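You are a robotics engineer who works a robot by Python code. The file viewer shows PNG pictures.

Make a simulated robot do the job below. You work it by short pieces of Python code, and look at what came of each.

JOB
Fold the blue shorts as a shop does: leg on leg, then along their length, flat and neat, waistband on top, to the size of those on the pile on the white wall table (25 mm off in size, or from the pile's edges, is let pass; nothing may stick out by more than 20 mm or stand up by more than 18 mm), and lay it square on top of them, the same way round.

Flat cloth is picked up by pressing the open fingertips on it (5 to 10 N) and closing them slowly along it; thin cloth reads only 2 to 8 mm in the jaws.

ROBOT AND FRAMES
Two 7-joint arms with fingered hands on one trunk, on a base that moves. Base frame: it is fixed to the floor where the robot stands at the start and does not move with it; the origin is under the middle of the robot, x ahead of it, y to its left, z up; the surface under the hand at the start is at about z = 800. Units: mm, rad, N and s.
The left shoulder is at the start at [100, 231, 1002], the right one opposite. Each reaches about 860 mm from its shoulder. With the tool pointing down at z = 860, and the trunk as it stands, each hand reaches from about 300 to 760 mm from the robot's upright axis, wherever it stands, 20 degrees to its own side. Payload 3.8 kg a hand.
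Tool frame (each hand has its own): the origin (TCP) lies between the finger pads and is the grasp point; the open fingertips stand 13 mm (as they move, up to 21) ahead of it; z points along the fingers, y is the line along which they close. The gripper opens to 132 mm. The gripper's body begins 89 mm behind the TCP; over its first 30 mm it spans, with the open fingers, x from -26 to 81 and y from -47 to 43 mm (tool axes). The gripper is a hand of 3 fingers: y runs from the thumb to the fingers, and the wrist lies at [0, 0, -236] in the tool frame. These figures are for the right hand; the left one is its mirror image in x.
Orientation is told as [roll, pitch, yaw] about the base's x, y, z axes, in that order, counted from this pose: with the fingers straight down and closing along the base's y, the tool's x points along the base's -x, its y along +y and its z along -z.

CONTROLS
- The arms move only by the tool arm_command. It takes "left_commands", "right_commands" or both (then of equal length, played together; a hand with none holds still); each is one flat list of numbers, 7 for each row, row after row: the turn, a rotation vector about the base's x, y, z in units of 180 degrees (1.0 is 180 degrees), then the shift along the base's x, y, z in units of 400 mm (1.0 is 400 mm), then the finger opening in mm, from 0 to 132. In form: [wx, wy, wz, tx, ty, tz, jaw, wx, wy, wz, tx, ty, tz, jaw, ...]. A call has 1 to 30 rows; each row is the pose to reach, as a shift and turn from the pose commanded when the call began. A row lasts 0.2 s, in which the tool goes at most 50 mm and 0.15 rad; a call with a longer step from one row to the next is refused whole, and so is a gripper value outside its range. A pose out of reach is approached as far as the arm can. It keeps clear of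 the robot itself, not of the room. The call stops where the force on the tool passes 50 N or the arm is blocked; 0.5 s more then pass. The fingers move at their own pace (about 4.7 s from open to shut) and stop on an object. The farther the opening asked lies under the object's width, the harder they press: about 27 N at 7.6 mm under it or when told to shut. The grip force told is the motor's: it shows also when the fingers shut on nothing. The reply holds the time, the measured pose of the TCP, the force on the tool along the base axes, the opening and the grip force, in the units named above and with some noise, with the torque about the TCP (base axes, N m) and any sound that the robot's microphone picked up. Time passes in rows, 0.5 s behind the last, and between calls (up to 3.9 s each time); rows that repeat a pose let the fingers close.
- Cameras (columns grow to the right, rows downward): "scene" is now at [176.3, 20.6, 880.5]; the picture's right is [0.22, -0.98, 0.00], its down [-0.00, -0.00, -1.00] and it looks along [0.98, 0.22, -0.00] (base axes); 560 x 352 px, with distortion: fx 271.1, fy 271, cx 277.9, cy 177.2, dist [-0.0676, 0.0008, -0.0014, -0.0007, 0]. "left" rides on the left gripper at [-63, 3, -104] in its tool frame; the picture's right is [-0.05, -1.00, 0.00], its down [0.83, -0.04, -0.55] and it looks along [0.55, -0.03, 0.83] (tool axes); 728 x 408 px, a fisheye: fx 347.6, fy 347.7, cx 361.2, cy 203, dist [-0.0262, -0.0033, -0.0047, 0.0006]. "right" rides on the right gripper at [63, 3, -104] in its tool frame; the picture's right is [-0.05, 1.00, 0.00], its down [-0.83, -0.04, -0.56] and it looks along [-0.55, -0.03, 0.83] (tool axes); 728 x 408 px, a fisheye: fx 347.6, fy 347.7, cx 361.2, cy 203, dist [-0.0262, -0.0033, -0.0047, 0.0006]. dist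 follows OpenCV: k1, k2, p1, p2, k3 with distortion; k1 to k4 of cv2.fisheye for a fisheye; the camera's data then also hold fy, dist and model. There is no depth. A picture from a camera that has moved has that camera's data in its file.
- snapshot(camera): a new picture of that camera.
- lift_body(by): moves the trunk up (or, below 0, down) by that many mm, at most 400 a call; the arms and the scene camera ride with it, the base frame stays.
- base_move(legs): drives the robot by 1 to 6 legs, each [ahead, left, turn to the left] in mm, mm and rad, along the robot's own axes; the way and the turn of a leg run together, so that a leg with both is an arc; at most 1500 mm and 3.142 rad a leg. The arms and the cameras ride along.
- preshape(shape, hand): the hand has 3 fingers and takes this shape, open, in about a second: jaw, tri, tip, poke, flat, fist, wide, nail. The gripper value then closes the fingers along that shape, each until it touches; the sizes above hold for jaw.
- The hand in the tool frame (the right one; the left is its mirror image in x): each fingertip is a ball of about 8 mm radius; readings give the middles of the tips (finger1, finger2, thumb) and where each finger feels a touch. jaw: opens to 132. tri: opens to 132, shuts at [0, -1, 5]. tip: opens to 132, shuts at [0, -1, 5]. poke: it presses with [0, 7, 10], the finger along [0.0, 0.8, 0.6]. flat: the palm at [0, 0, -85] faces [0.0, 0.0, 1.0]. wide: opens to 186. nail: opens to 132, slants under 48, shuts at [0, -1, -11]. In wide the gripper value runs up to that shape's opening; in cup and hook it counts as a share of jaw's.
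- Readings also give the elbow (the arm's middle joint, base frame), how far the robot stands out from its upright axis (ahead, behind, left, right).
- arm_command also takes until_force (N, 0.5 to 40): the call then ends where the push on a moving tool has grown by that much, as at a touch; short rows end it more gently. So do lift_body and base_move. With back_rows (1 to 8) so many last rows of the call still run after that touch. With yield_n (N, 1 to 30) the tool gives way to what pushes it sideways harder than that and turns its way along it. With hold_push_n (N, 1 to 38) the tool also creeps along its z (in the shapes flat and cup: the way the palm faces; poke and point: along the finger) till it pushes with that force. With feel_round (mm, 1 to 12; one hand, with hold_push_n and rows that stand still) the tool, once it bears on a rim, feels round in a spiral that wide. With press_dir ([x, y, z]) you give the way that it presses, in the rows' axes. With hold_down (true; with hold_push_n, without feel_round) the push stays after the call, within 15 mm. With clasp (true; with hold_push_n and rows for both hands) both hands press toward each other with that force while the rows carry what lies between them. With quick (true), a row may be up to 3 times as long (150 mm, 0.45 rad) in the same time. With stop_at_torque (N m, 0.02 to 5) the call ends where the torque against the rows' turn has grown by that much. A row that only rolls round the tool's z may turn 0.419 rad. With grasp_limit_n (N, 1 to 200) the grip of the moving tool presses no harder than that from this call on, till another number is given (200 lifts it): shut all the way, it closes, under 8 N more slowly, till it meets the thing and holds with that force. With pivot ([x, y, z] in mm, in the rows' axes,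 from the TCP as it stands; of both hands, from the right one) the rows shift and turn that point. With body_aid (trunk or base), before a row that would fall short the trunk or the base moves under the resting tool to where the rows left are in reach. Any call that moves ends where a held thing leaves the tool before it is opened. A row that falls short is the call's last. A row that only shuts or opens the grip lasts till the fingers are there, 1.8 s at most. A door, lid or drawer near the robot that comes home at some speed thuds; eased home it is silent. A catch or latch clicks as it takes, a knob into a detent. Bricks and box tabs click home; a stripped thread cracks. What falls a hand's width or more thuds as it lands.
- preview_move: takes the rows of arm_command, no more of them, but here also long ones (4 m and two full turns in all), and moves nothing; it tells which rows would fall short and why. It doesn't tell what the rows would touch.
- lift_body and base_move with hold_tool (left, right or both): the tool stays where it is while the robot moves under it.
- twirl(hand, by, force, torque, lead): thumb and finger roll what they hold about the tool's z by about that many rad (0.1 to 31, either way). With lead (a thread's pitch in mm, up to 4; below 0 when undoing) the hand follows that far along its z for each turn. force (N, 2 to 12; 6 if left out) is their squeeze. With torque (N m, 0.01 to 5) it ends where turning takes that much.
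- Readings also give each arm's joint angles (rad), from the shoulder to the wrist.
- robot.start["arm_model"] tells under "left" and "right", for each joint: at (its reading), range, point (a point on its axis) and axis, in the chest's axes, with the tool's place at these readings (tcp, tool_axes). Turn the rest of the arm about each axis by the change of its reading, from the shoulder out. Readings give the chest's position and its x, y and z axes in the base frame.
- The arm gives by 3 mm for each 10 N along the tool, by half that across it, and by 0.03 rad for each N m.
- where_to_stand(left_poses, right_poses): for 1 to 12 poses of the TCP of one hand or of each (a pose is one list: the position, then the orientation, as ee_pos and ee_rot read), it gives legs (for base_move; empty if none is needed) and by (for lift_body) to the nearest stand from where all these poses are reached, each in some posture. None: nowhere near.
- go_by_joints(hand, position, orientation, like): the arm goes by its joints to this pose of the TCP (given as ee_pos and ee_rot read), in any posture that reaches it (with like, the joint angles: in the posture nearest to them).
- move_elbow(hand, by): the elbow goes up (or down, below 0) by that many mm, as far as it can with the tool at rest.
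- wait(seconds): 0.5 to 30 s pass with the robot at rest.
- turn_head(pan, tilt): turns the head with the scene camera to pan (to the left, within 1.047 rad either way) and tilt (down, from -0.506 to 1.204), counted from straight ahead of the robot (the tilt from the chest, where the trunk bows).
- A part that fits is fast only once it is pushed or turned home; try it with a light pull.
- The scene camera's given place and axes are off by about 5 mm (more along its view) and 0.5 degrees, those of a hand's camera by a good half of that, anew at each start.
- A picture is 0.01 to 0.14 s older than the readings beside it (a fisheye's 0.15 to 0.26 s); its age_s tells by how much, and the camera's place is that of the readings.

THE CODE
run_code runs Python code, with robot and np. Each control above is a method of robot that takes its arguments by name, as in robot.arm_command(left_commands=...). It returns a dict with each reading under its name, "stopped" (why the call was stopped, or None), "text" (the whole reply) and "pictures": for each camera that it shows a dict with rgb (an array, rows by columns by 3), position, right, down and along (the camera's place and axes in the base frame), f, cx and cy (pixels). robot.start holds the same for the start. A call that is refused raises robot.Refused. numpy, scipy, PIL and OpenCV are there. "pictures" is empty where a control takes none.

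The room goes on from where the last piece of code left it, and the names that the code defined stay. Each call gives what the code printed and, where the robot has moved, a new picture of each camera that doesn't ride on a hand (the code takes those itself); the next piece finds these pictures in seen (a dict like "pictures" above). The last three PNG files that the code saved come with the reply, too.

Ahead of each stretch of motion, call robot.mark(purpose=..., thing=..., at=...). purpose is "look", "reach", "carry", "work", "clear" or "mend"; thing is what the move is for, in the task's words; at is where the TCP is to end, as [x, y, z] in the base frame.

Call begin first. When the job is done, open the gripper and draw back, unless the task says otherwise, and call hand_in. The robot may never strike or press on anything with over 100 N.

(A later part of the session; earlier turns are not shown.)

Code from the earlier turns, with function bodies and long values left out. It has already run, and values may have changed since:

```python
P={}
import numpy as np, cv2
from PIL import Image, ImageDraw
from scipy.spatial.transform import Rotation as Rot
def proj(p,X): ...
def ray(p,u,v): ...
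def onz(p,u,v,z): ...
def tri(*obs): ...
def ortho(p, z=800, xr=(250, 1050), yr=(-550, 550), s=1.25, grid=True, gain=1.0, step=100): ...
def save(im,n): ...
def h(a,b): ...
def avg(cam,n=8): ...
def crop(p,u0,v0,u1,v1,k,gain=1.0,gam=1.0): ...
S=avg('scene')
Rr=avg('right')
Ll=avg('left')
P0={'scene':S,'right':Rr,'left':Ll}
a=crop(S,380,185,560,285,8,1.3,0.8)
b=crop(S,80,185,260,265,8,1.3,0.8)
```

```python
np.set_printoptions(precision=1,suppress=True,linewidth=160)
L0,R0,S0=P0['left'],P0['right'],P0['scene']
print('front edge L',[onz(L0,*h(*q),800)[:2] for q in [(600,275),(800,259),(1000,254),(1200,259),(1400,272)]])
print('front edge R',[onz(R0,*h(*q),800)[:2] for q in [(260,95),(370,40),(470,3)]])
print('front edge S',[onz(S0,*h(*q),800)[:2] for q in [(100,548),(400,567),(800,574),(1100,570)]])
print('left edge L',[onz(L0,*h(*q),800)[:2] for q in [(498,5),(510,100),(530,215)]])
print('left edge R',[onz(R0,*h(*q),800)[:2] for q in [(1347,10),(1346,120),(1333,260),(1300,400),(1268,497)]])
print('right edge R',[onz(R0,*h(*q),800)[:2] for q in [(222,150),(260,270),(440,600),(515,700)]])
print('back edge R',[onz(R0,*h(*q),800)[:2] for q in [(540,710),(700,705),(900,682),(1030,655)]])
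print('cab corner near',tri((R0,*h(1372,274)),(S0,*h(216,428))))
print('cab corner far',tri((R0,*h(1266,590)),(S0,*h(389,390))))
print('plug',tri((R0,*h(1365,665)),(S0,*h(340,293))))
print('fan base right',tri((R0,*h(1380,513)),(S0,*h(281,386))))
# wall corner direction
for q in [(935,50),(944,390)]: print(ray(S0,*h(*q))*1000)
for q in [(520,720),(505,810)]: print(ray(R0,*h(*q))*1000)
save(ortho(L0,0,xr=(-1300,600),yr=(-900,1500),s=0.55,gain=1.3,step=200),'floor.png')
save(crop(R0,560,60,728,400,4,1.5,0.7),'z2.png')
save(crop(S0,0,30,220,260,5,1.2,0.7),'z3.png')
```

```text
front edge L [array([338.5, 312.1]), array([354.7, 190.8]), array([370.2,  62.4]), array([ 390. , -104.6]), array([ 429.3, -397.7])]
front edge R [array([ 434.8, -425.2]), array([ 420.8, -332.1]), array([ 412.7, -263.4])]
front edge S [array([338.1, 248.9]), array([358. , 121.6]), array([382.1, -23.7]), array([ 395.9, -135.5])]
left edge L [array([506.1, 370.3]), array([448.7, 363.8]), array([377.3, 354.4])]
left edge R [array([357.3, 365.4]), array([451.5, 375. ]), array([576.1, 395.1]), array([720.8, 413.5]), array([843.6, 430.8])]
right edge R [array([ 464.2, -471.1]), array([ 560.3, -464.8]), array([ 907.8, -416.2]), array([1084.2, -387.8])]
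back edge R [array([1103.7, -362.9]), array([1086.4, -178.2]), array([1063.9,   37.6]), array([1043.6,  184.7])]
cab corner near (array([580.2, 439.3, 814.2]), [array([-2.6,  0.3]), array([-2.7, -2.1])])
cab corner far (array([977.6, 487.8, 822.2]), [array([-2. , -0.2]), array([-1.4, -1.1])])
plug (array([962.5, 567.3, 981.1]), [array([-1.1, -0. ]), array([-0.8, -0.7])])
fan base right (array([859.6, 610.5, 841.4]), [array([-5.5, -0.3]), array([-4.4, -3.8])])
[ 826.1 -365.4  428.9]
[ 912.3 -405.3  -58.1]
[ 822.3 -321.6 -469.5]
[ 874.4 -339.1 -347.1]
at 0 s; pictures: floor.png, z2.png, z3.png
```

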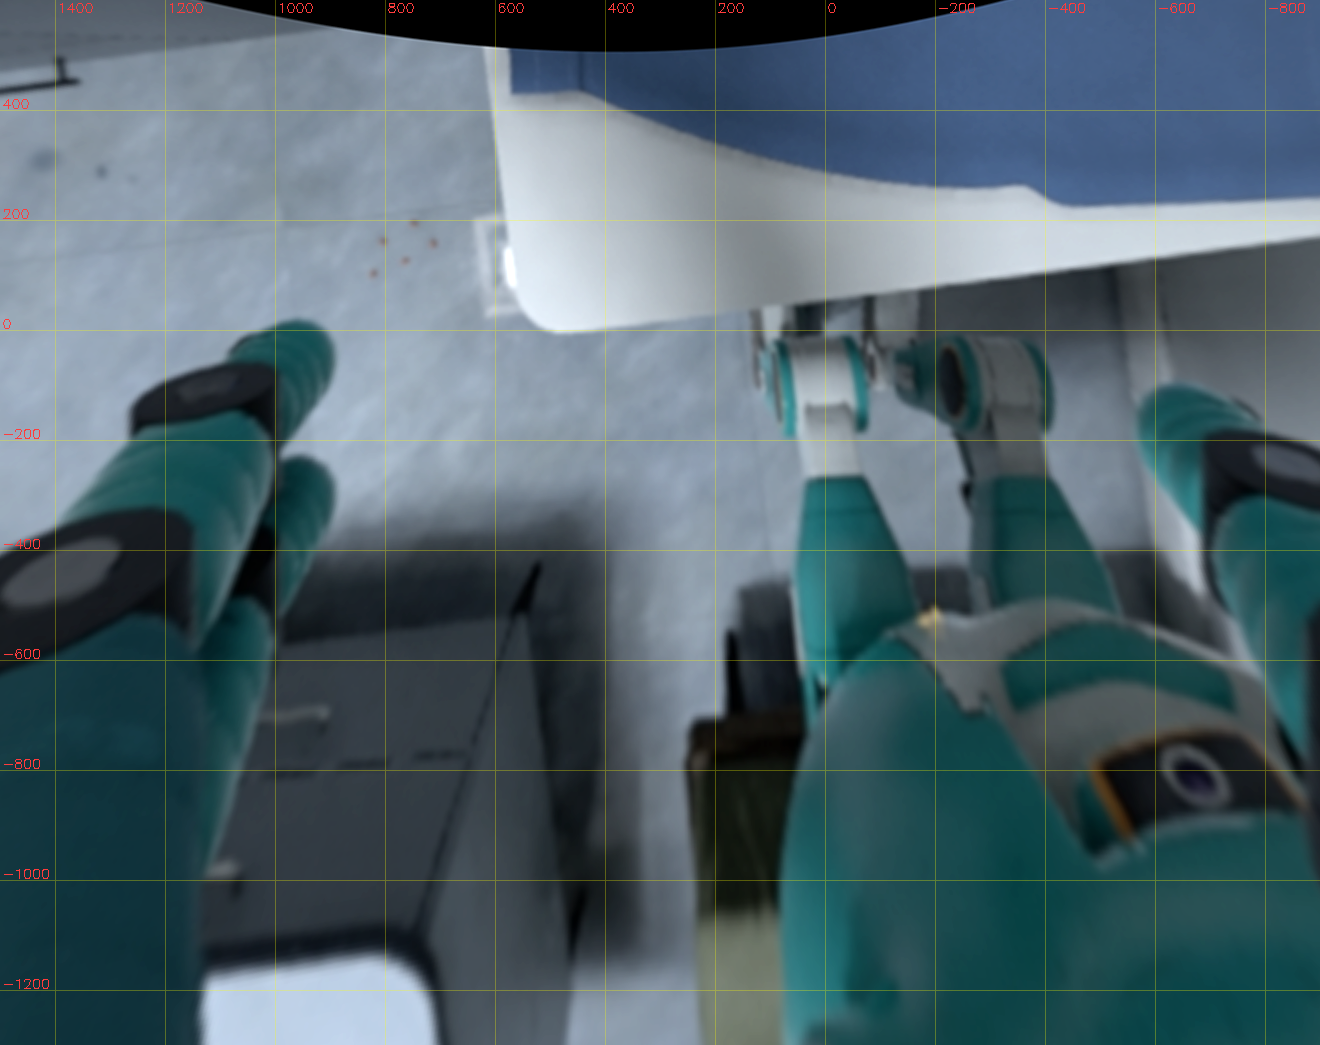

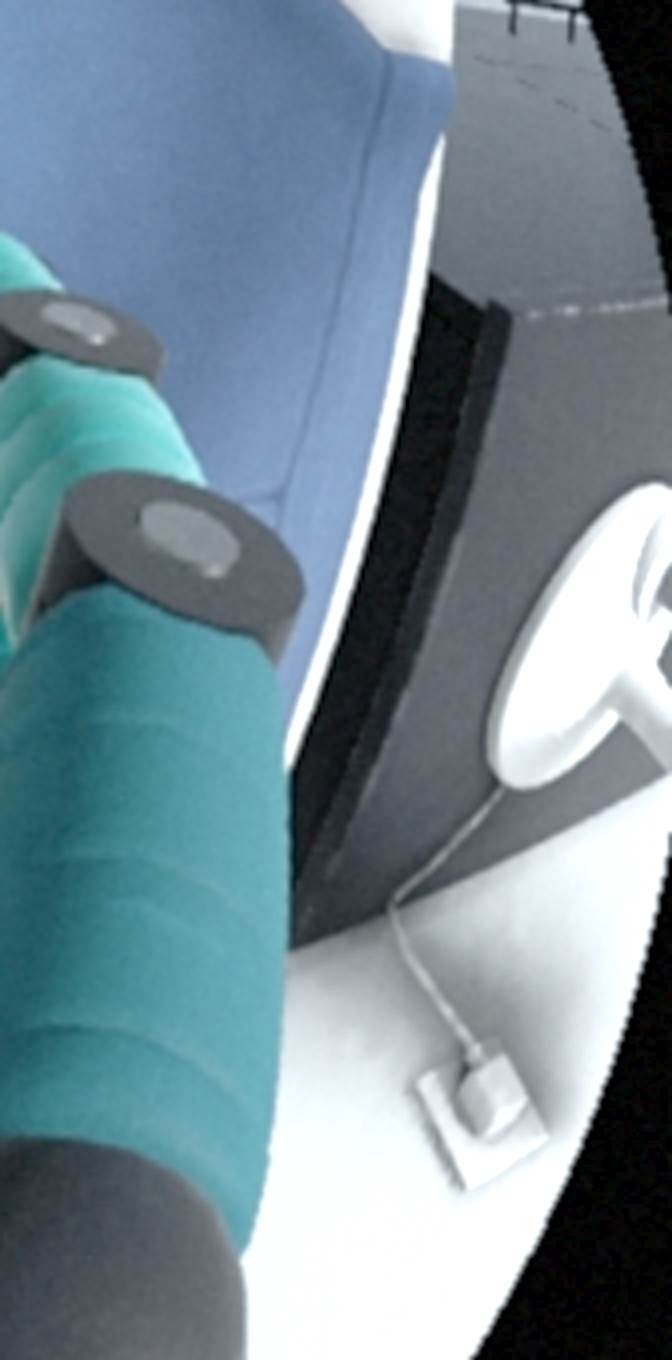

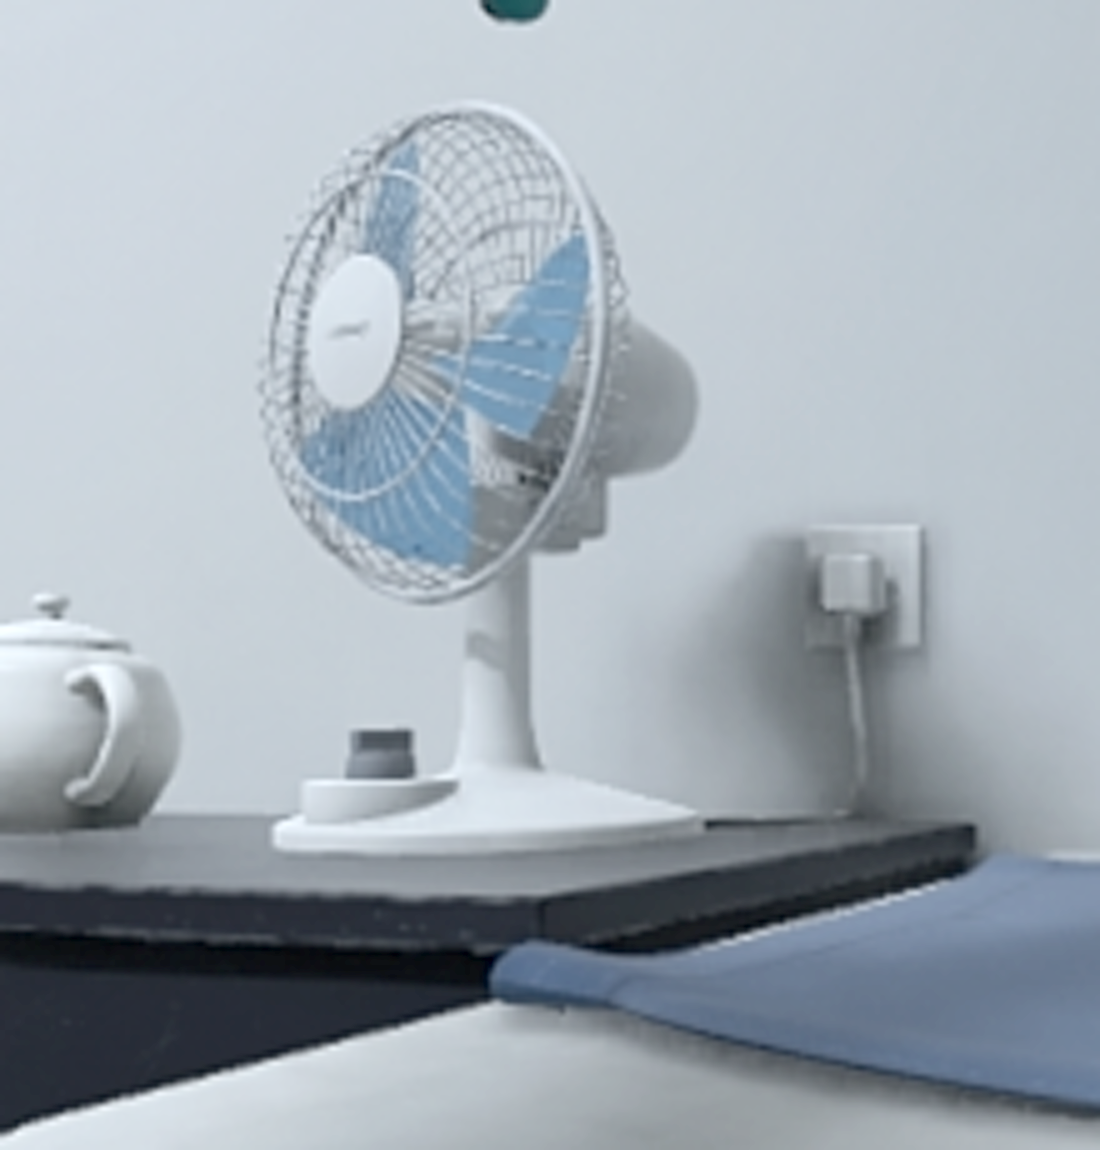

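```python
from scipy.optimize import least_squares
TH=0.128
def Rz(a): return Rot.from_rotvec([0,0,a]).as_matrix()
def Ry(a): return Rot.from_rotvec([0,a,0]).as_matrix()
def Rx(a): return Rot.from_rotvec([a,0,0]).as_matrix()
RT=Rz(TH)
def W(p): return RT@np.asarray(p,float)      # table -> base
def T(p): return RT.T@np.asarray(p,float)    # base -> table
RD=np.diag([-1.,1,-1])
def rot2R(rpy): return Rot.from_euler('xyz',rpy).as_matrix()@RD
def R2rot(R): return Rot.from_matrix(R@RD).as_euler('xyz')
AM=robot.start['arm_model']
def rod(a,t):
    K=np.array([[0,-a[2],a[1]],[a[2],0,-a[0]],[-a[1],a[0],0]]); return np.eye(3)+np.sin(t)*K+(1-np.cos(t))*K@K
AMn={s:dict(at=np.array(m['at']),rng=np.array(m['range']),pt=np.array(m['point']),ax=np.array([np.array(a)/np.linalg.norm(a) for a in m['axis']]),tcp=np.array(m['tcp']),R=np.array(m['tool_axes']).T) for s,m in AM.items()}
def fk(s,q,chest):
    m=AMn[s]; R=chest[1].copy(); t=chest[0].copy(); pts=[]
    for i in range(7):
        pts.append(R@m['pt'][i]+t)
        Ri=rod(m['ax'][i],q[i]-m['at'][i]); t=t+R@(m['pt'][i]-Ri@m['pt'][i]); R=R@Ri
    return R@m['tcp']+t,R@m['R'],np.array(pts)
def chest_of(r): return (np.array(r['chest position'],float),np.array(r['chest axes']).T)
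C0=chest_of(robot.start)
for s in ['left','right']:
    p,R,pts=fk(s,robot.start[s+'_joint angles'],C0); print(p,np.round(R2rot(R),3).tolist(),pts)
def chest_at(bx,by,hd,C=C0):
    return (Rz(hd)@(C[0]-[-2.2,0.7,0])+[bx,by,0],Rz(hd)@C[1])
def ik(s,p,R,chest,q0,w=0.5):
    m=AMn[s]; lo=m['rng'][:,0]+0.01; hi=m['rng'][:,1]-0.01; q0=np.clip(q0,lo+1e-4,hi-1e-4)
    def f(q):
        pp,RR,_=fk(s,q,chest); return np.r_[pp-p,200*Rot.from_matrix(RR@R.T).as_rotvec(),w*(q-q0)]
    r=least_squares(f,q0,bounds=(lo,hi),max_nfev=60)
    return r.x,np.linalg.norm(r.fun[:3]),np.linalg.norm(r.fun[3:6])/200
def pose(p,R): return [float(x) for x in np.r_[p,R2rot(R)]]
# ask the robot about stands
def TR(yaw=0,pitch=0,roll=0):  # table-frame tool orientation: yaw about vertical first, then tilt about table v (pitch), then about table u (roll)
    return RT@Rx(roll)@Ry(pitch)@Rz(yaw)@RD
for yl,yr in [(np.pi/2,-np.pi/2),(-np.pi/2,np.pi/2),(-np.pi/2,-np.pi/2),(np.pi/2,np.pi/2)]:
    Lp=[pose(W([535,265,812]),TR(yl)),pose(W([680,290,820]),TR(yl,0.3))]
    Rp=[pose(W([415,-160,812]),TR(yr)),pose(W([780,-135,820]),TR(yr,0.3))]
    r=robot.where_to_stand(left_poses=Lp,right_poses=Rp); print(yl,yr,r['text'] if r else None)
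```

```text
[ 443.1  243.6 1086.7] [-0.005, -0.001, 0.001] [[  74.9  173.8  972.7]
 [ 100.3  230.9 1001.8]
 [ 146.4  300.4 1050.9]
 [ 270.3  442.  1179. ]
 [ 335.6  392.6 1235.7]
 [ 442.9  244.7 1322.9]
 [ 442.8  244.4 1268. ]]
[ 491.2 -123.7 1095.3] [0.003, -0.003, 0.0] [[  74.9 -174.   972.7]
 [ 100.6 -231.2 1001.6]
 [ 163.9 -271.9 1062.3]
 [ 322.6 -340.3 1210.4]
 [ 387.5 -283.5 1260.6]
 [ 490.5 -124.5 1331.7]
 [ 490.7 -124.3 1276.7]]
1.5707963267948966 -1.5707963267948966 legs: [[300.0, 450.0, 0.0]]
by: 100.0
-1.5707963267948966 1.5707963267948966 legs: [[300.0, 450.0, 0.0]]
by: 100.0
-1.5707963267948966 -1.5707963267948966 legs: [[300.0, 450.0, 0.0]]
by: 100.0
1.5707963267948966 1.5707963267948966 legs: [[300.0, 450.0, 0.0]]
by: 100.0
at 0 s; pictures: scene
```

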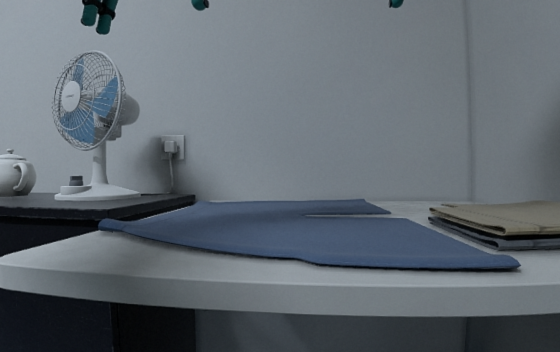

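```python
def track(s,poses,chest,q0,show=False):
    q=np.array(q0); out=[]
    for p,R in poses:
        for _ in range(2): q,e,er=ik(s,p,R,chest,q)
        pts=fk(s,q,chest)[2]; out.append((q.copy(),e,er,pts))
        if show: print(s,T(p),'err %.1f %.2f'%(e,er),np.round(q,2).tolist(),'elb',T(pts[3]),'wr',T(pts[5]))
    return out
q0={s:np.array(robot.start[s+'_joint angles']) for s in ['left','right']}
Y=np.pi/2
def stage1(uf,umin,pitch_end):
    Rp=[(W([430,-165,900]),TR(Y/2)),(W([415,-165,812]),TR(Y)),(W([umin+20,-150,950]),TR(Y,-0.2)),(W([umin,-135,1080]),TR(Y,-0.35)),(W([uf,-135,1100]),TR(Y,-0.2)),(W([uf+200,-135,980]),TR(Y,0)),(W([uf+300,-135,820]),TR(Y,pitch_end))]
    Lp=[(W([520,265,900]),TR(Y/2)),(W([535,265,812]),TR(Y)),(W([umin+120,280,900]),TR(Y,-0.2)),(W([umin+60,295,980]),TR(Y,-0.35)),(W([uf,295,990]),TR(Y,-0.2)),(W([uf+130,295,920]),TR(Y,0)),(W([uf+190,295,820]),TR(Y,pitch_end))]
    return Lp,Rp
for bu in [100,140,170]:
    b=W([bu,60,0]); ch=chest_at(b[0],b[1],TH); print('--- bu',bu)
    Lp,Rp=stage1(520,380,0.0)
    track('left',Lp,ch,q0['left'],True); track('right',Rp,ch,q0['right'],True)
```

```text
--- bu 100
left [520. 265. 900.] err 0.0 0.00 [2.71, 1.49, -1.74, 2.16, -1.09, 1.52, 0.37] elb [ 376.6  527.3 1137.8] wr [ 520.1  265.  1136.3]
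left [535. 265. 812.] err 0.0 0.00 [2.58, 1.44, -1.89, 2.2, -1.28, 1.3, 1.18] elb [ 398.1  521.4 1118.5] wr [ 535.1  265.  1048.3]
left [500. 280. 900.] err 0.0 0.00 [2.8, 1.64, -1.76, 2.4, -1.24, 1.47, 1.27] elb [ 337.1  555.6 1129.8] wr [ 453.2  280.  1131.6]
left [440. 295. 980.] err 0.0 0.00 [2.96, 1.77, -1.47, 2.5, -1.03, 1.69, 1.35] elb [ 292.4  576.1 1124.7] wr [ 359.1  295.  1202. ]
left [520. 295. 990.] err 0.0 0.00 [2.82, 1.61, -1.56, 2.15, -1.1, 1.7, 1.13] elb [ 338.3  549.3 1140.7] wr [ 473.2  295.  1221.6]
left [650. 295. 920.] err 0.0 0.00 [2.55, 1.32, -1.67, 1.61, -1.16, 1.63, 0.81] elb [ 425.8  490.5 1126. ] wr [ 650.1  295.  1156.3]
left [710. 295. 820.] err 0.0 0.00 [2.36, 1.18, -1.72, 1.43, -1.24, 1.45, 0.7] elb [ 465.5  464.8 1083.9] wr [ 710.1  295.  1056.3]
right [ 430. -165.  900.] err 0.0 0.00 [2.72, 1.69, -1.61, 2.46, -1.01, 1.57, 2.09] elb [ 328.9 -445.9 1119.3] wr [ 430.  -165.  1136.3]
right [ 415. -165.  812.] err 14.5 0.08 [2.96, 1.58, -2.25, 2.5, -1.2, 1.25, 1.26] elb [ 342.1 -427.6 1142.8] wr [ 448.8 -164.  1050.3]
right [ 400. -150.  950.] err 3.6 0.02 [2.01, 1.36, -0.35, 2.5, -0.86, 2.0, 1.78] elb [ 418.3 -411.7 1052.8] wr [ 359.3 -150.  1185.1]
right [ 380. -135. 1080.] err 0.0 0.00 [2.79, 1.43, -0.83, 2.26, -0.72, 2.0, 1.7] elb [ 360.8 -397.2 1172. ] wr [ 299. -135. 1302.]
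right [ 520. -135. 1100.] err 0.0 0.00 [2.78, 1.35, -1.22, 1.82, -1.01, 2.0, 1.22] elb [ 387.3 -374.4 1174. ] wr [ 473.  -135.  1331.6]
right [ 720. -135.  980.] err 0.0 0.00 [2.48, 1.0, -1.43, 1.1, -1.28, 1.87, 0.67] elb [ 481.5 -288.5 1121.2] wr [ 719.9 -135.1 1216.3]
right [ 820. -135.  820.] err 0.0 0.00 [2.24, 0.65, -1.5, 0.47, -1.38, 1.63, 0.3] elb [ 528.1 -196.  1032. ] wr [ 819.9 -135.1 1056.3]
--- bu 140
left [520. 265. 900.] err 0.0 0.00 [2.75, 1.55, -1.73, 2.3, -1.06, 1.52, 0.46] elb [ 400.   538.9 1137.1] wr [ 520.1  265.  1136.3]
left [535. 265. 812.] err 0.0 0.00 [2.61, 1.5, -1.88, 2.35, -1.29, 1.31, 1.27] elb [ 423.1  533.3 1118.2] wr [ 535.1  265.  1048.3]
left [500. 280. 900.] err 0.0 0.00 [2.04, 1.62, -0.79, 2.5, -1.17, 1.71, 1.44] elb [ 399.7  567.3 1068.4] wr [ 453.2  280.  1131.6]
left [440. 295. 980.] err 5.0 0.02 [2.03, 1.54, -0.24, 2.5, -0.84, 2.0, 1.64] elb [ 410.1  560.  1072.1] wr [ 367.   297.2 1208. ]
left [520. 295. 990.] err 0.0 0.00 [2.09, 1.51, -0.58, 2.24, -1.06, 2.0, 1.38] elb [ 425.4  550.  1072.9] wr [ 473.2  295.  1221.6]
left [650. 295. 920.] err 0.0 0.00 [1.98, 1.28, -0.81, 1.78, -1.37, 1.99, 1.02] elb [ 485.1  509.5 1029. ] wr [ 650.1  295.  1156.3]
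left [710. 295. 820.] err 0.0 0.00 [1.84, 1.19, -0.92, 1.63, -1.57, 1.81, 0.87] elb [500.4 496.2 985.6] wr [ 710.1  295.  1056.3]
right [ 430. -165.  900.] err 10.9 0.05 [2.96, 1.7, -1.81, 2.5, -0.91, 1.56, 2.1] elb [ 353.9 -446.8 1131.5] wr [ 451.3 -164.2 1142. ]
right [ 415. -165.  812.] err 32.4 0.18 [2.96, 1.57, -2.25, 2.5, -1.1, 1.28, 1.24] elb [ 383.5 -426.1 1144.2] wr [ 488.6 -162.2 1050.8]
right [ 400. -150.  950.] err 18.1 0.07 [2.08, 1.34, -0.32, 2.5, -0.7, 2.0, 1.89] elb [ 463.6 -403.5 1064.3] wr [ 381.  -149.6 1199.2]
right [ 380. -135. 1080.] err 0.0 0.00 [2.84, 1.41, -0.75, 2.3, -0.58, 2.0, 1.83] elb [ 397.1 -391.2 1182.9] wr [ 299. -135. 1302.]
right [ 520. -135. 1100.] err 0.0 0.00 [2.83, 1.39, -1.2, 1.92, -0.92, 2.0, 1.31] elb [ 413.  -384.  1177.1] wr [ 473.  -135.  1331.6]
right [ 720. -135.  980.] err 0.0 0.00 [2.49, 1.12, -1.41, 1.33, -1.22, 1.85, 0.81] elb [ 504.2 -320.6 1124.3] wr [ 720.  -135.1 1216.3]
right [ 820. -135.  820.] err 0.0 0.00 [2.24, 0.89, -1.5, 0.96, -1.36, 1.59, 0.56] elb [ 552.5 -268.5 1045.4] wr [ 819.9 -135.1 1056.3]
--- bu 170
left [520. 265. 900.] err 0.0 0.00 [2.79, 1.59, -1.71, 2.39, -1.02, 1.52, 0.52] elb [ 418.3  546.2 1136.5] wr [ 520.1  265.  1136.3]
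left [535. 265. 812.] err 0.0 0.00 [2.63, 1.54, -1.87, 2.45, -1.29, 1.31, 1.35] elb [ 442.7  540.8 1117.7] wr [ 535.1  265.  1048.3]
left [500. 280. 900.] err 8.8 0.05 [1.71, 1.37, -0.28, 2.5, -1.09, 2.0, 1.62] elb [ 478.6  547.  1001.5] wr [ 471.3  281.3 1138.6]
left [440. 295. 980.] err 13.6 0.06 [2.08, 1.55, -0.21, 2.5, -0.71, 2.0, 1.7] elb [ 434.2  561.  1080.2] wr [ 378.2  301.6 1218. ]
left [520. 295. 990.] err 0.0 0.00 [2.09, 1.53, -0.51, 2.31, -0.97, 2.0, 1.46] elb [ 447.5  554.5 1075.3] wr [ 473.2  295.  1221.6]
left [650. 295. 920.] err 0.0 0.00 [1.94, 1.32, -0.75, 1.9, -1.31, 2.0, 1.1] elb [ 504.   521.4 1026.6] wr [ 650.1  295.  1156.3]
left [710. 295. 820.] err 0.0 0.00 [1.79, 1.24, -0.86, 1.77, -1.54, 1.82, 0.95] elb [517.4 511.4 982.4] wr [ 710.1  295.  1056.3]
right [ 430. -165.  900.] err 25.0 0.11 [2.96, 1.7, -1.77, 2.5, -0.82, 1.6, 2.12] elb [ 383.1 -446.7 1132.3] wr [ 476.1 -163.  1149.4]
right [ 415. -165.  812.] err 46.5 0.25 [2.96, 1.56, -2.25, 2.5, -1.03, 1.3, 1.22] elb [ 415.6 -423.8 1146.1] wr [ 518.7 -160.1 1049.7]
right [ 400. -150.  950.] err 29.5 0.11 [2.14, 1.29, -0.29, 2.5, -0.58, 2.0, 2.01] elb [ 502.6 -390.9 1074.6] wr [ 393.  -148.2 1210.7]
right [ 380. -135. 1080.] err 0.0 0.00 [2.87, 1.36, -0.67, 2.32, -0.48, 2.0, 1.95] elb [ 428.7 -381.4 1192.9] wr [ 299. -135. 1302.]
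right [ 520. -135. 1100.] err 0.0 0.00 [2.86, 1.42, -1.18, 1.99, -0.84, 2.0, 1.39] elb [ 433.2 -389.5 1179.6] wr [ 473.  -135.  1331.6]
right [ 720. -135.  980.] err 0.0 0.00 [2.5, 1.19, -1.4, 1.49, -1.18, 1.84, 0.9] elb [ 521.3 -339.6 1126.1] wr [ 720.  -135.1 1216.3]
right [ 820. -135.  820.] err 0.0 0.00 [2.24, 0.99, -1.5, 1.19, -1.35, 1.56, 0.68] elb [ 569.9 -299.2 1051.8] wr [ 819.9 -135.1 1056.3]
at 0 s; pictures: none, as the robot has not moved
```

```python
def st1():
    Rp=[(W([440,-120,960]),TR(Y/2)),(W([415,-160,820]),TR(Y)),(W([380,-155,890]),TR(Y,0)),(W([320,-145,960]),TR(Y,0)),(W([280,-140,1020]),TR(Y,0)),(W([340,-140,1080]),TR(Y,-0.2))]
    Lp=[(W([500,330,960]),TR(Y/2)),(W([535,260,820]),TR(Y)),(W([480,265,870]),TR(Y,0)),(W([410,275,920]),TR(Y,0)),(W([350,280,950]),TR(Y,0)),(W([360,280,985]),TR(Y,-0.1))]
    Rq=[(W([490,-140,1090]),TR(Y,-0.2)),(W([600,-140,1070]),TR(Y,-0.1)),(W([700,-140,990]),TR(Y,0.05)),(W([770,-140,880]),TR(Y,0.2)),(W([785,-140,830]),TR(Y,0.25))]
    Lq=[(W([500,280,990]),TR(Y,-0.1)),(W([570,280,975]),TR(Y,0)),(W([630,280,925]),TR(Y,0.15)),(W([670,280,860]),TR(Y,0.35)),(W([680,280,830]),TR(Y,0.45))]
    return Lp,Rp,Lq,Rq
Lp,Rp,Lq,Rq=st1()
for bv in [160,200]:
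    print('bv',bv)
    b=W([0,bv,0]); ch=chest_at(b[0],b[1],TH)
    a=track('left',Lp,ch,q0['left'],True); c=track('right',Rp,ch,q0['right'],True)
    b=W([150,bv,0]); ch=chest_at(b[0],b[1],TH)
    track('left',Lq,ch,a[-1][0],True); track('right',Rq,ch,c[-1][0],True)
```

```text
bv 160
left [500. 330. 960.] err 0.0 0.00 [2.74, 1.24, -1.73, 1.74, -1.03, 1.62, 0.22] elb [ 319.6  566.5 1165.5] wr [ 500.1  330.  1196.3]
left [535. 260. 820.] err 0.0 0.00 [2.58, 0.99, -1.9, 1.71, -1.13, 1.27, 1.09] elb [ 377.7  502.3 1133.3] wr [ 535.1  260.  1056.3]
left [480. 265. 870.] err 0.0 0.00 [2.71, 1.1, -1.87, 1.9, -1.07, 1.33, 1.19] elb [ 348.   527.1 1163.3] wr [ 480.1  265.  1106.3]
left [410. 275. 920.] err 0.0 0.00 [2.86, 1.21, -1.81, 2.09, -0.97, 1.41, 1.31] elb [ 310.  555. 1188.] wr [ 410.1  275.  1156.3]
left [350. 280. 950.] err 0.0 0.00 [2.96, 1.28, -1.74, 2.23, -0.86, 1.46, 1.42] elb [ 283.6  571.2 1200.2] wr [ 350.1  280.  1186.3]
left [360. 280. 985.] err 0.0 0.00 [2.96, 1.29, -1.62, 2.19, -0.89, 1.55, 1.45] elb [ 280.   573.  1201.7] wr [ 336.5  280.  1220.1]
right [ 440. -120.  960.] err 0.0 0.00 [2.69, 1.62, -1.61, 1.97, -1.07, 1.77, 1.71] elb [ 245.8 -335.6 1123.7] wr [ 440.  -120.  1196.3]
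right [ 415. -160.  820.] err 0.0 0.00 [2.46, 1.82, -1.77, 2.23, -1.32, 1.47, 0.88] elb [ 203.2 -370.  1080. ] wr [ 415.  -160.1 1056.3]
right [ 380. -155.  890.] err 0.0 0.00 [2.61, 1.89, -1.65, 2.28, -1.16, 1.67, 0.93] elb [ 181.5 -374.9 1084.5] wr [ 380.  -155.1 1126.3]
right [ 320. -145.  960.] err 0.0 0.00 [2.79, 1.92, -1.5, 2.33, -0.91, 1.88, 1.07] elb [ 165.5 -377.3 1088.5] wr [ 320.  -145.1 1196.3]
right [ 280. -140. 1020.] err 7.7 0.02 [2.96, 1.89, -1.42, 2.28, -0.71, 2.0, 1.2] elb [ 167.4 -373.  1101.4] wr [ 278.9 -139.5 1251.3]
right [ 340. -140. 1080.] err 11.0 0.06 [2.96, 1.79, -1.35, 2.1, -0.89, 2.0, 1.09] elb [ 185.1 -360.9 1122.1] wr [ 290.  -145.7 1301.3]
left [500. 280. 990.] err 0.0 0.00 [2.96, 1.29, -1.58, 2.2, -0.87, 1.57, 1.48] elb [ 428.6  574.2 1201.9] wr [ 476.5  280.  1225.1]
left [570. 280. 975.] err 0.0 0.00 [2.82, 1.22, -1.64, 1.96, -0.92, 1.6, 1.28] elb [ 461.3  557.2 1184.6] wr [ 570.1  280.  1211.3]
left [630. 280. 925.] err 0.0 0.00 [2.65, 1.11, -1.7, 1.7, -0.94, 1.61, 1.08] elb [ 502.5  530.7 1153.5] wr [ 665.4  280.  1158.6]
left [670. 280. 860.] err 0.0 0.00 [2.46, 0.95, -1.73, 1.39, -0.9, 1.67, 0.89] elb [ 543.3  493.8 1105.5] wr [ 751.1  280.  1081.9]
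left [680. 280. 830.] err 0.0 0.00 [2.38, 0.87, -1.75, 1.24, -0.87, 1.73, 0.81] elb [ 558.4  474.2 1079.1] wr [ 782.9  280.  1042.7]
right [ 490. -140. 1090.] err 14.5 0.08 [2.96, 1.79, -1.33, 2.08, -0.89, 2.0, 1.08] elb [ 336.  -360.  1123.6] wr [ 438.8 -147.9 1307.7]
right [ 600. -140. 1070.] err 0.0 0.00 [2.83, 1.56, -1.5, 1.72, -1.07, 2.0, 0.85] elb [ 395.9 -321.4 1150.2] wr [ 576.4 -140.1 1305.2]
right [ 700. -140.  990.] err 0.0 0.00 [2.6, 1.35, -1.6, 1.39, -1.15, 1.88, 0.62] elb [ 463.2 -279.3 1135.1] wr [ 711.8 -140.1 1226. ]
right [ 770. -140.  880.] err 0.0 0.00 [2.36, 1.09, -1.66, 0.97, -1.17, 1.82, 0.38] elb [ 530.3 -221.4 1084.4] wr [ 816.9 -140.1 1111.6]
right [ 785. -140.  830.] err 0.0 0.00 [2.26, 0.99, -1.67, 0.81, -1.17, 1.79, 0.3] elb [ 550.  -197.8 1054.5] wr [ 843.4 -140.1 1059. ]
bv 200
left [500. 330. 960.] err 0.0 0.00 [2.75, 1.14, -1.73, 1.7, -1.0, 1.59, 0.28] elb [ 333.9  577.6 1174.2] wr [ 500.1  330.  1196.3]
left [535. 260. 820.] err 0.0 0.00 [2.6, 0.88, -1.91, 1.64, -1.09, 1.25, 1.12] elb [ 387.2  506.7 1138.2] wr [ 535.1  260.  1056.3]
left [480. 265. 870.] err 0.0 0.00 [2.73, 0.98, -1.88, 1.84, -1.03, 1.3, 1.23] elb [ 359.4  530.5 1172.2] wr [ 480.1  265.  1106.3]
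left [410. 275. 920.] err 0.0 0.00 [2.88, 1.08, -1.82, 2.03, -0.93, 1.36, 1.35] elb [ 323.   557.4 1202. ] wr [ 410.1  275.  1156.3]
left [350. 280. 950.] err 0.0 0.00 [2.96, 1.14, -1.72, 2.17, -0.84, 1.41, 1.48] elb [ 300.   573.4 1214.9] wr [ 350.1  280.  1186.3]
left [360. 280. 985.] err 0.0 0.00 [2.96, 1.16, -1.61, 2.13, -0.88, 1.51, 1.51] elb [ 296.4  576.3 1216.2] wr [ 336.5  280.  1220.1]
right [ 440. -120.  960.] err 0.0 0.00 [2.7, 1.71, -1.64, 1.94, -1.1, 1.81, 1.6] elb [ 224.6 -310.3 1113.5] wr [ 440.  -120.  1196.3]
right [ 415. -160.  820.] err 0.0 0.00 [2.5, 1.91, -1.83, 2.18, -1.34, 1.49, 0.74] elb [ 176.2 -339.5 1072.3] wr [ 415.  -160.1 1056.3]
right [ 380. -155.  890.] err 0.0 0.00 [2.63, 1.98, -1.69, 2.23, -1.19, 1.72, 0.79] elb [ 154.6 -343.8 1071.3] wr [ 380.  -155.1 1126.3]
right [ 320. -145.  960.] err 0.0 0.00 [2.79, 2.03, -1.52, 2.28, -0.96, 1.96, 0.93] elb [ 139.  -346.4 1069.1] wr [ 320.  -145.1 1196.3]
right [ 280. -140. 1020.] err 0.0 0.00 [1.74, 2.13, -0.31, 2.17, -0.7, 2.0, 0.89] elb [ 101.5 -332.2 1112.6] wr [ 280.  -140.1 1256.3]
right [ 340. -140. 1080.] err 0.0 0.00 [1.27, 2.32, 0.08, 1.93, -0.76, 1.83, 0.66] elb [  80.8 -296.  1169.8] wr [ 293.  -140.1 1311.6]
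left [500. 280. 990.] err 0.0 0.00 [2.96, 1.16, -1.57, 2.14, -0.86, 1.52, 1.54] elb [ 445.2  577.2 1216.6] wr [ 476.5  280.  1225.1]
left [570. 280. 975.] err 0.0 0.00 [2.82, 1.1, -1.63, 1.9, -0.91, 1.57, 1.33] elb [ 476.8  563.5 1193.7] wr [ 570.1  280.  1211.3]
left [630. 280. 925.] err 0.0 0.00 [2.65, 1.0, -1.68, 1.65, -0.92, 1.59, 1.13] elb [ 516.   539.  1156.7] wr [ 665.4  280.  1158.6]
left [670. 280. 860.] err 0.0 0.00 [2.46, 0.85, -1.72, 1.33, -0.88, 1.67, 0.93] elb [ 553.2  503.1 1103.7] wr [ 751.1  280.  1081.9]
left [680. 280. 830.] err 0.0 0.00 [2.38, 0.77, -1.73, 1.17, -0.85, 1.72, 0.85] elb [ 566.1  483.4 1075.6] wr [ 782.9  280.  1042.7]
right [ 490. -140. 1090.] err 0.0 0.00 [1.24, 2.34, 0.11, 1.89, -0.75, 1.84, 0.63] elb [ 229.2 -290.6 1176.4] wr [ 443.  -140.1 1321.6]
right [ 600. -140. 1070.] err 0.0 0.00 [0.6, 2.53, 0.28, 1.54, -0.69, 1.66, 0.36] elb [ 300.9 -227.3 1227.6] wr [ 576.3 -140.1 1305.1]
right [ 700. -140.  990.] err 0.0 0.00 [-0.18, 2.56, 0.87, 1.12, -0.87, 1.74, 0.3] elb [ 425.2 -205.3 1170.6] wr [ 711.7 -140.1 1226. ]
right [ 770. -140.  880.] err 22.6 0.13 [-0.82, 2.56, 1.57, 1.0, -1.25, 1.74, 0.33] elb [ 475.9 -216.9 1073.6] wr [ 765.2 -152.  1112.7]
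right [ 785. -140.  830.] err 31.6 0.19 [-0.92, 2.56, 1.57, 1.02, -1.26, 1.63, 0.32] elb [ 478.5 -221.4 1054.6] wr [ 770.3 -156.7 1064.5]
at 0 s; pictures: none, as the robot has not moved
```

```python
LOG=[]
def brief(r,hands=('left','right')):
    global last
    last=r; LOG.append(r)
    print('t',r['time'],'stopped',r['stopped'])
    for s in hands:
        R=rot2R(r[s+'_ee_rot'])
        print(' ',s,'T',T(r[s+'_ee_pos']),'z_ax',np.round(T(R[:,2]),2).tolist(),'y_ax',np.round(T(R[:,1]),2).tolist(),'F',T(r[s+'_ft_force']),'gap',r[s+'_finger_gap'],'grip',r[s+'_gripper_force'],'elb',T(r[s+'_elbow']))
        print('     q',np.round(r[s+'_joint angles'],2).tolist(),'tips',r[s+'_fingertips'])
    b=r['robot x, y, heading']; print('  base T',T([b[0],b[1],0])[:2],round(b[2]-TH,3),'chest',T(r['chest position']),'pitch',round(float(np.arcsin(-np.array(r['chest axes'])[0][2])),3),'out',r['stands out'],'trunk',r['trunk travel left (down, up)'])
robot.mark(purpose='reach',thing='blue shorts',at=W([535,260,815]).tolist())
r=robot.base_move(legs=[[5,170,TH]]); brief(r)
r=robot.lift_body(by=180,hold_tool='both'); brief(r); print(r['text'])
```

```text
t 2.2 stopped None
  left T [ 460.6  407.5 1086.3] z_ax [0.0, -0.0, -1.0] y_ax [0.0, 1.0, -0.0] F [-0.4 -0.7  0.2] gap 132.0 grip 0.0 elb [ 287.9  607.2 1179. ]
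     q [2.89, 1.4, -1.56, 1.62, -0.94, 2.01, -0.62] tips [[-12.2, 73.5, 4.7], [12.0, 73.9, 5.4], [-0.1, -74.8, 3.7]]
  right T [ 507.5   40.  1095.5] z_ax [0.0, 0.0, -1.0] y_ax [0.0, 1.0, 0.0] F [ 0.2  0.4 -0.1] gap 132.0 grip 0.1 elb [ 337.4 -175.5 1210.8]
     q [2.88, 1.03, -1.59, 1.35, -0.92, 1.92, 2.57] tips [[12.2, 73.6, 5.0], [-12.2, 73.8, 4.2], [0.1, -75.0, 3.2]]
  base T [ 16.2 163.5] -0.004 chest [ 74.5 164.9 983.8] pitch 0.587 out [540.0, 290.0, 510.0, 410.0] trunk [-281.0, 201.0]
t 5.6 stopped None
  left T [ 460.5  409.  1085.1] z_ax [-0.0, -0.0, -1.0] y_ax [-0.0, 1.0, -0.0] F [-0.3  0.  -0.3] gap 132.0 grip 0.0 elb [ 244.8  615.9 1342. ]
     q [2.29, 1.34, -1.83, 1.84, -1.09, 1.46, -0.72] tips [[-12.2, 73.5, 4.7], [12.0, 73.9, 5.4], [-0.1, -74.8, 3.7]]
  right T [ 507.4   40.6 1094. ] z_ax [0.0, 0.0, -1.0] y_ax [0.0, 1.0, 0.0] F [0.3 0.4 0.2] gap 132.0 grip 0.1 elb [ 310.8 -186.3 1351.9]
     q [2.28, 0.97, -1.77, 1.56, -1.02, 1.44, 2.51] tips [[12.2, 73.6, 5.0], [-12.2, 73.8, 4.2], [0.1, -75.0, 3.2]]
  base T [ 16.3 163.9] -0.002 chest [  18.   166.1 1164.6] pitch 0.226 out [540.0, 280.0, 530.0, 430.0] trunk [-461.0, 21.0]
time: 5.6
left_ee_pos: [404.5, 464.4, 1085.1]
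left_ee_rot: [-0.004, 0.002, 0.129]
left_ft_force: [-0.3, 0.0, -0.3]
left_wrist_torque: [0.01, -0.07, 0.0]
left_finger_gap: 132.0
left_gripper_force: 0.0
left_shape: jaw
left_fingertips: [[-12.2, 73.5, 4.7], [12.0, 73.9, 5.4], [-0.1, -74.8, 3.7]]
left_joint angles: [2.293, 1.342, -1.833, 1.843, -1.086, 1.456, -0.717]
left_elbow: [164.2, 642.1, 1342.0]
right_ee_pos: [498.1, 105.0, 1094.0]
right_ee_rot: [0.003, -0.002, 0.126]
right_ft_force: [0.3, 0.4, 0.2]
right_wrist_torque: [-0.07, 0.05, 0.0]
right_finger_gap: 132.0
right_gripper_force: 0.1
right_shape: jaw
right_fingertips: [[12.2, 73.6, 5.0], [-12.2, 73.8, 4.2], [0.1, -75.0, 3.2]]
right_joint angles: [2.279, 0.967, -1.773, 1.564, -1.016, 1.442, 2.513]
right_elbow: [332.0, -145.1, 1351.9]
trunk travel left (down, up): [-461.0, 21.0]
robot x, y, heading: [-4.8, 164.6, 0.126]
stands out: [540.0, 280.0, 530.0, 430.0]
chest position: [-3.3, 167.0, 1164.6]
chest axes: [[0.9671, 0.1213, -0.2236], [-0.1245, 0.9922, 0.0], [0.2219, 0.0279, 0.9747]]
head pan, tilt: [0.222, 0.005]
at 6 s; pictures: scene
```

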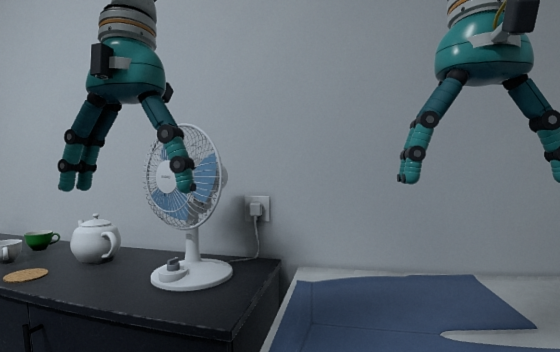

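```python
robot.mark(purpose='look',thing='blue shorts and the pile',at=[float(x) for x in last['right_ee_pos']])
r=robot.turn_head(pan=-0.2,tilt=0.62); brief(r)
def ortT(p,z=800,ur=(330,1090),vr=(-560,420),s=1.4,gain=1.3,step=100,grid=True,gam=1.0):
    us=np.arange(ur[1],ur[0],-1/s); vs=np.arange(vr[1],vr[0],-1/s)
    V,U=np.meshgrid(vs,us); X=np.stack([U,V,np.full_like(U,z)],-1)@RT.T
    uv=proj(p,X).astype(np.float32)
    im=cv2.remap(p['rgb'],uv[...,0],uv[...,1],cv2.INTER_CUBIC)
    im=np.clip(255*(im/255.)**gam*gain,0,255).astype(np.uint8)
    if grid:
        ov=im.copy()
        for x in np.arange(np.ceil(ur[0]/step)*step,ur[1],step):
            v=int(round((ur[1]-x)*s)); cv2.line(ov,(0,v),(im.shape[1],v),(255,255,0),1)
            for I in (im,ov): cv2.putText(I,str(int(x)),(2,v-2),0,0.45,(255,60,60),1)
        for y in np.arange(np.ceil(vr[0]/step)*step,vr[1],step):
            u=int(round((vr[1]-y)*s)); cv2.line(ov,(u,0),(u,im.shape[0]),(255,255,0),1)
            for I in (im,ov): cv2.putText(I,str(int(y)),(u+2,12),0,0.45,(255,60,60),1)
        im=cv2.addWeighted(im,0.7,ov,0.3,0)
    return im
def big(p,k=2,gain=1.2,gam=0.9): return crop(p,0,0,p['rgb'].shape[1],p['rgb'].shape[0],k,gain,gam)
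P1={c:avg(c) for c in ['scene','left','right']}
print({k:v for k,v in P1['scene'].items() if k!='rgb'})
save(big(P1['scene'],2.5),'a.png'); save(ortT(P1['scene'],804),'b.png'); save(ortT(P1['right'],804),'c.png')
```

```text
t 7.0 stopped None
  left T [ 460.3  408.9 1086.1] z_ax [0.0, -0.0, -1.0] y_ax [-0.0, 1.0, -0.0] F [-0.3 -0.1  0. ] gap 132.0 grip 0.1 elb [ 244.8  615.9 1342. ]
     q [2.3, 1.34, -1.83, 1.84, -1.09, 1.46, -0.72] tips [[-12.2, 73.5, 4.7], [12.0, 73.9, 5.4], [-0.1, -74.8, 3.7]]
  right T [ 506.9   40.6 1095.3] z_ax [0.0, 0.0, -1.0] y_ax [0.0, 1.0, 0.0] F [0.3 0.3 0.1] gap 132.0 grip 0.0 elb [ 310.7 -186.3 1353. ]
     q [2.28, 0.97, -1.77, 1.57, -1.02, 1.44, 2.52] tips [[12.2, 73.6, 5.0], [-12.2, 73.8, 4.2], [0.1, -75.0, 3.2]]
  base T [ 16.2 163.9] -0.002 chest [  17.8  166.1 1164.6] pitch 0.225 out [540.0, 280.0, 530.0, 430.0] trunk [-461.0, 21.0]
{'position': array([ 191.5,  173.3, 1027. ]), 'right': array([-0.1, -1. ,  0. ]), 'down': array([-0.6,  0. , -0.8]), 'along': array([ 0.8, -0.1, -0.6]), 'f': 271.1, 'cx': 277.9, 'cy': 177.2, 'fy': 271.0, 'dist': array([-0.1,  0. , -0. , -0. ,  0. ]), 'model': 'radial', 'age_s': 0.035}
at 7 s; pictures: scene, a.png, b.png, c.png
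```

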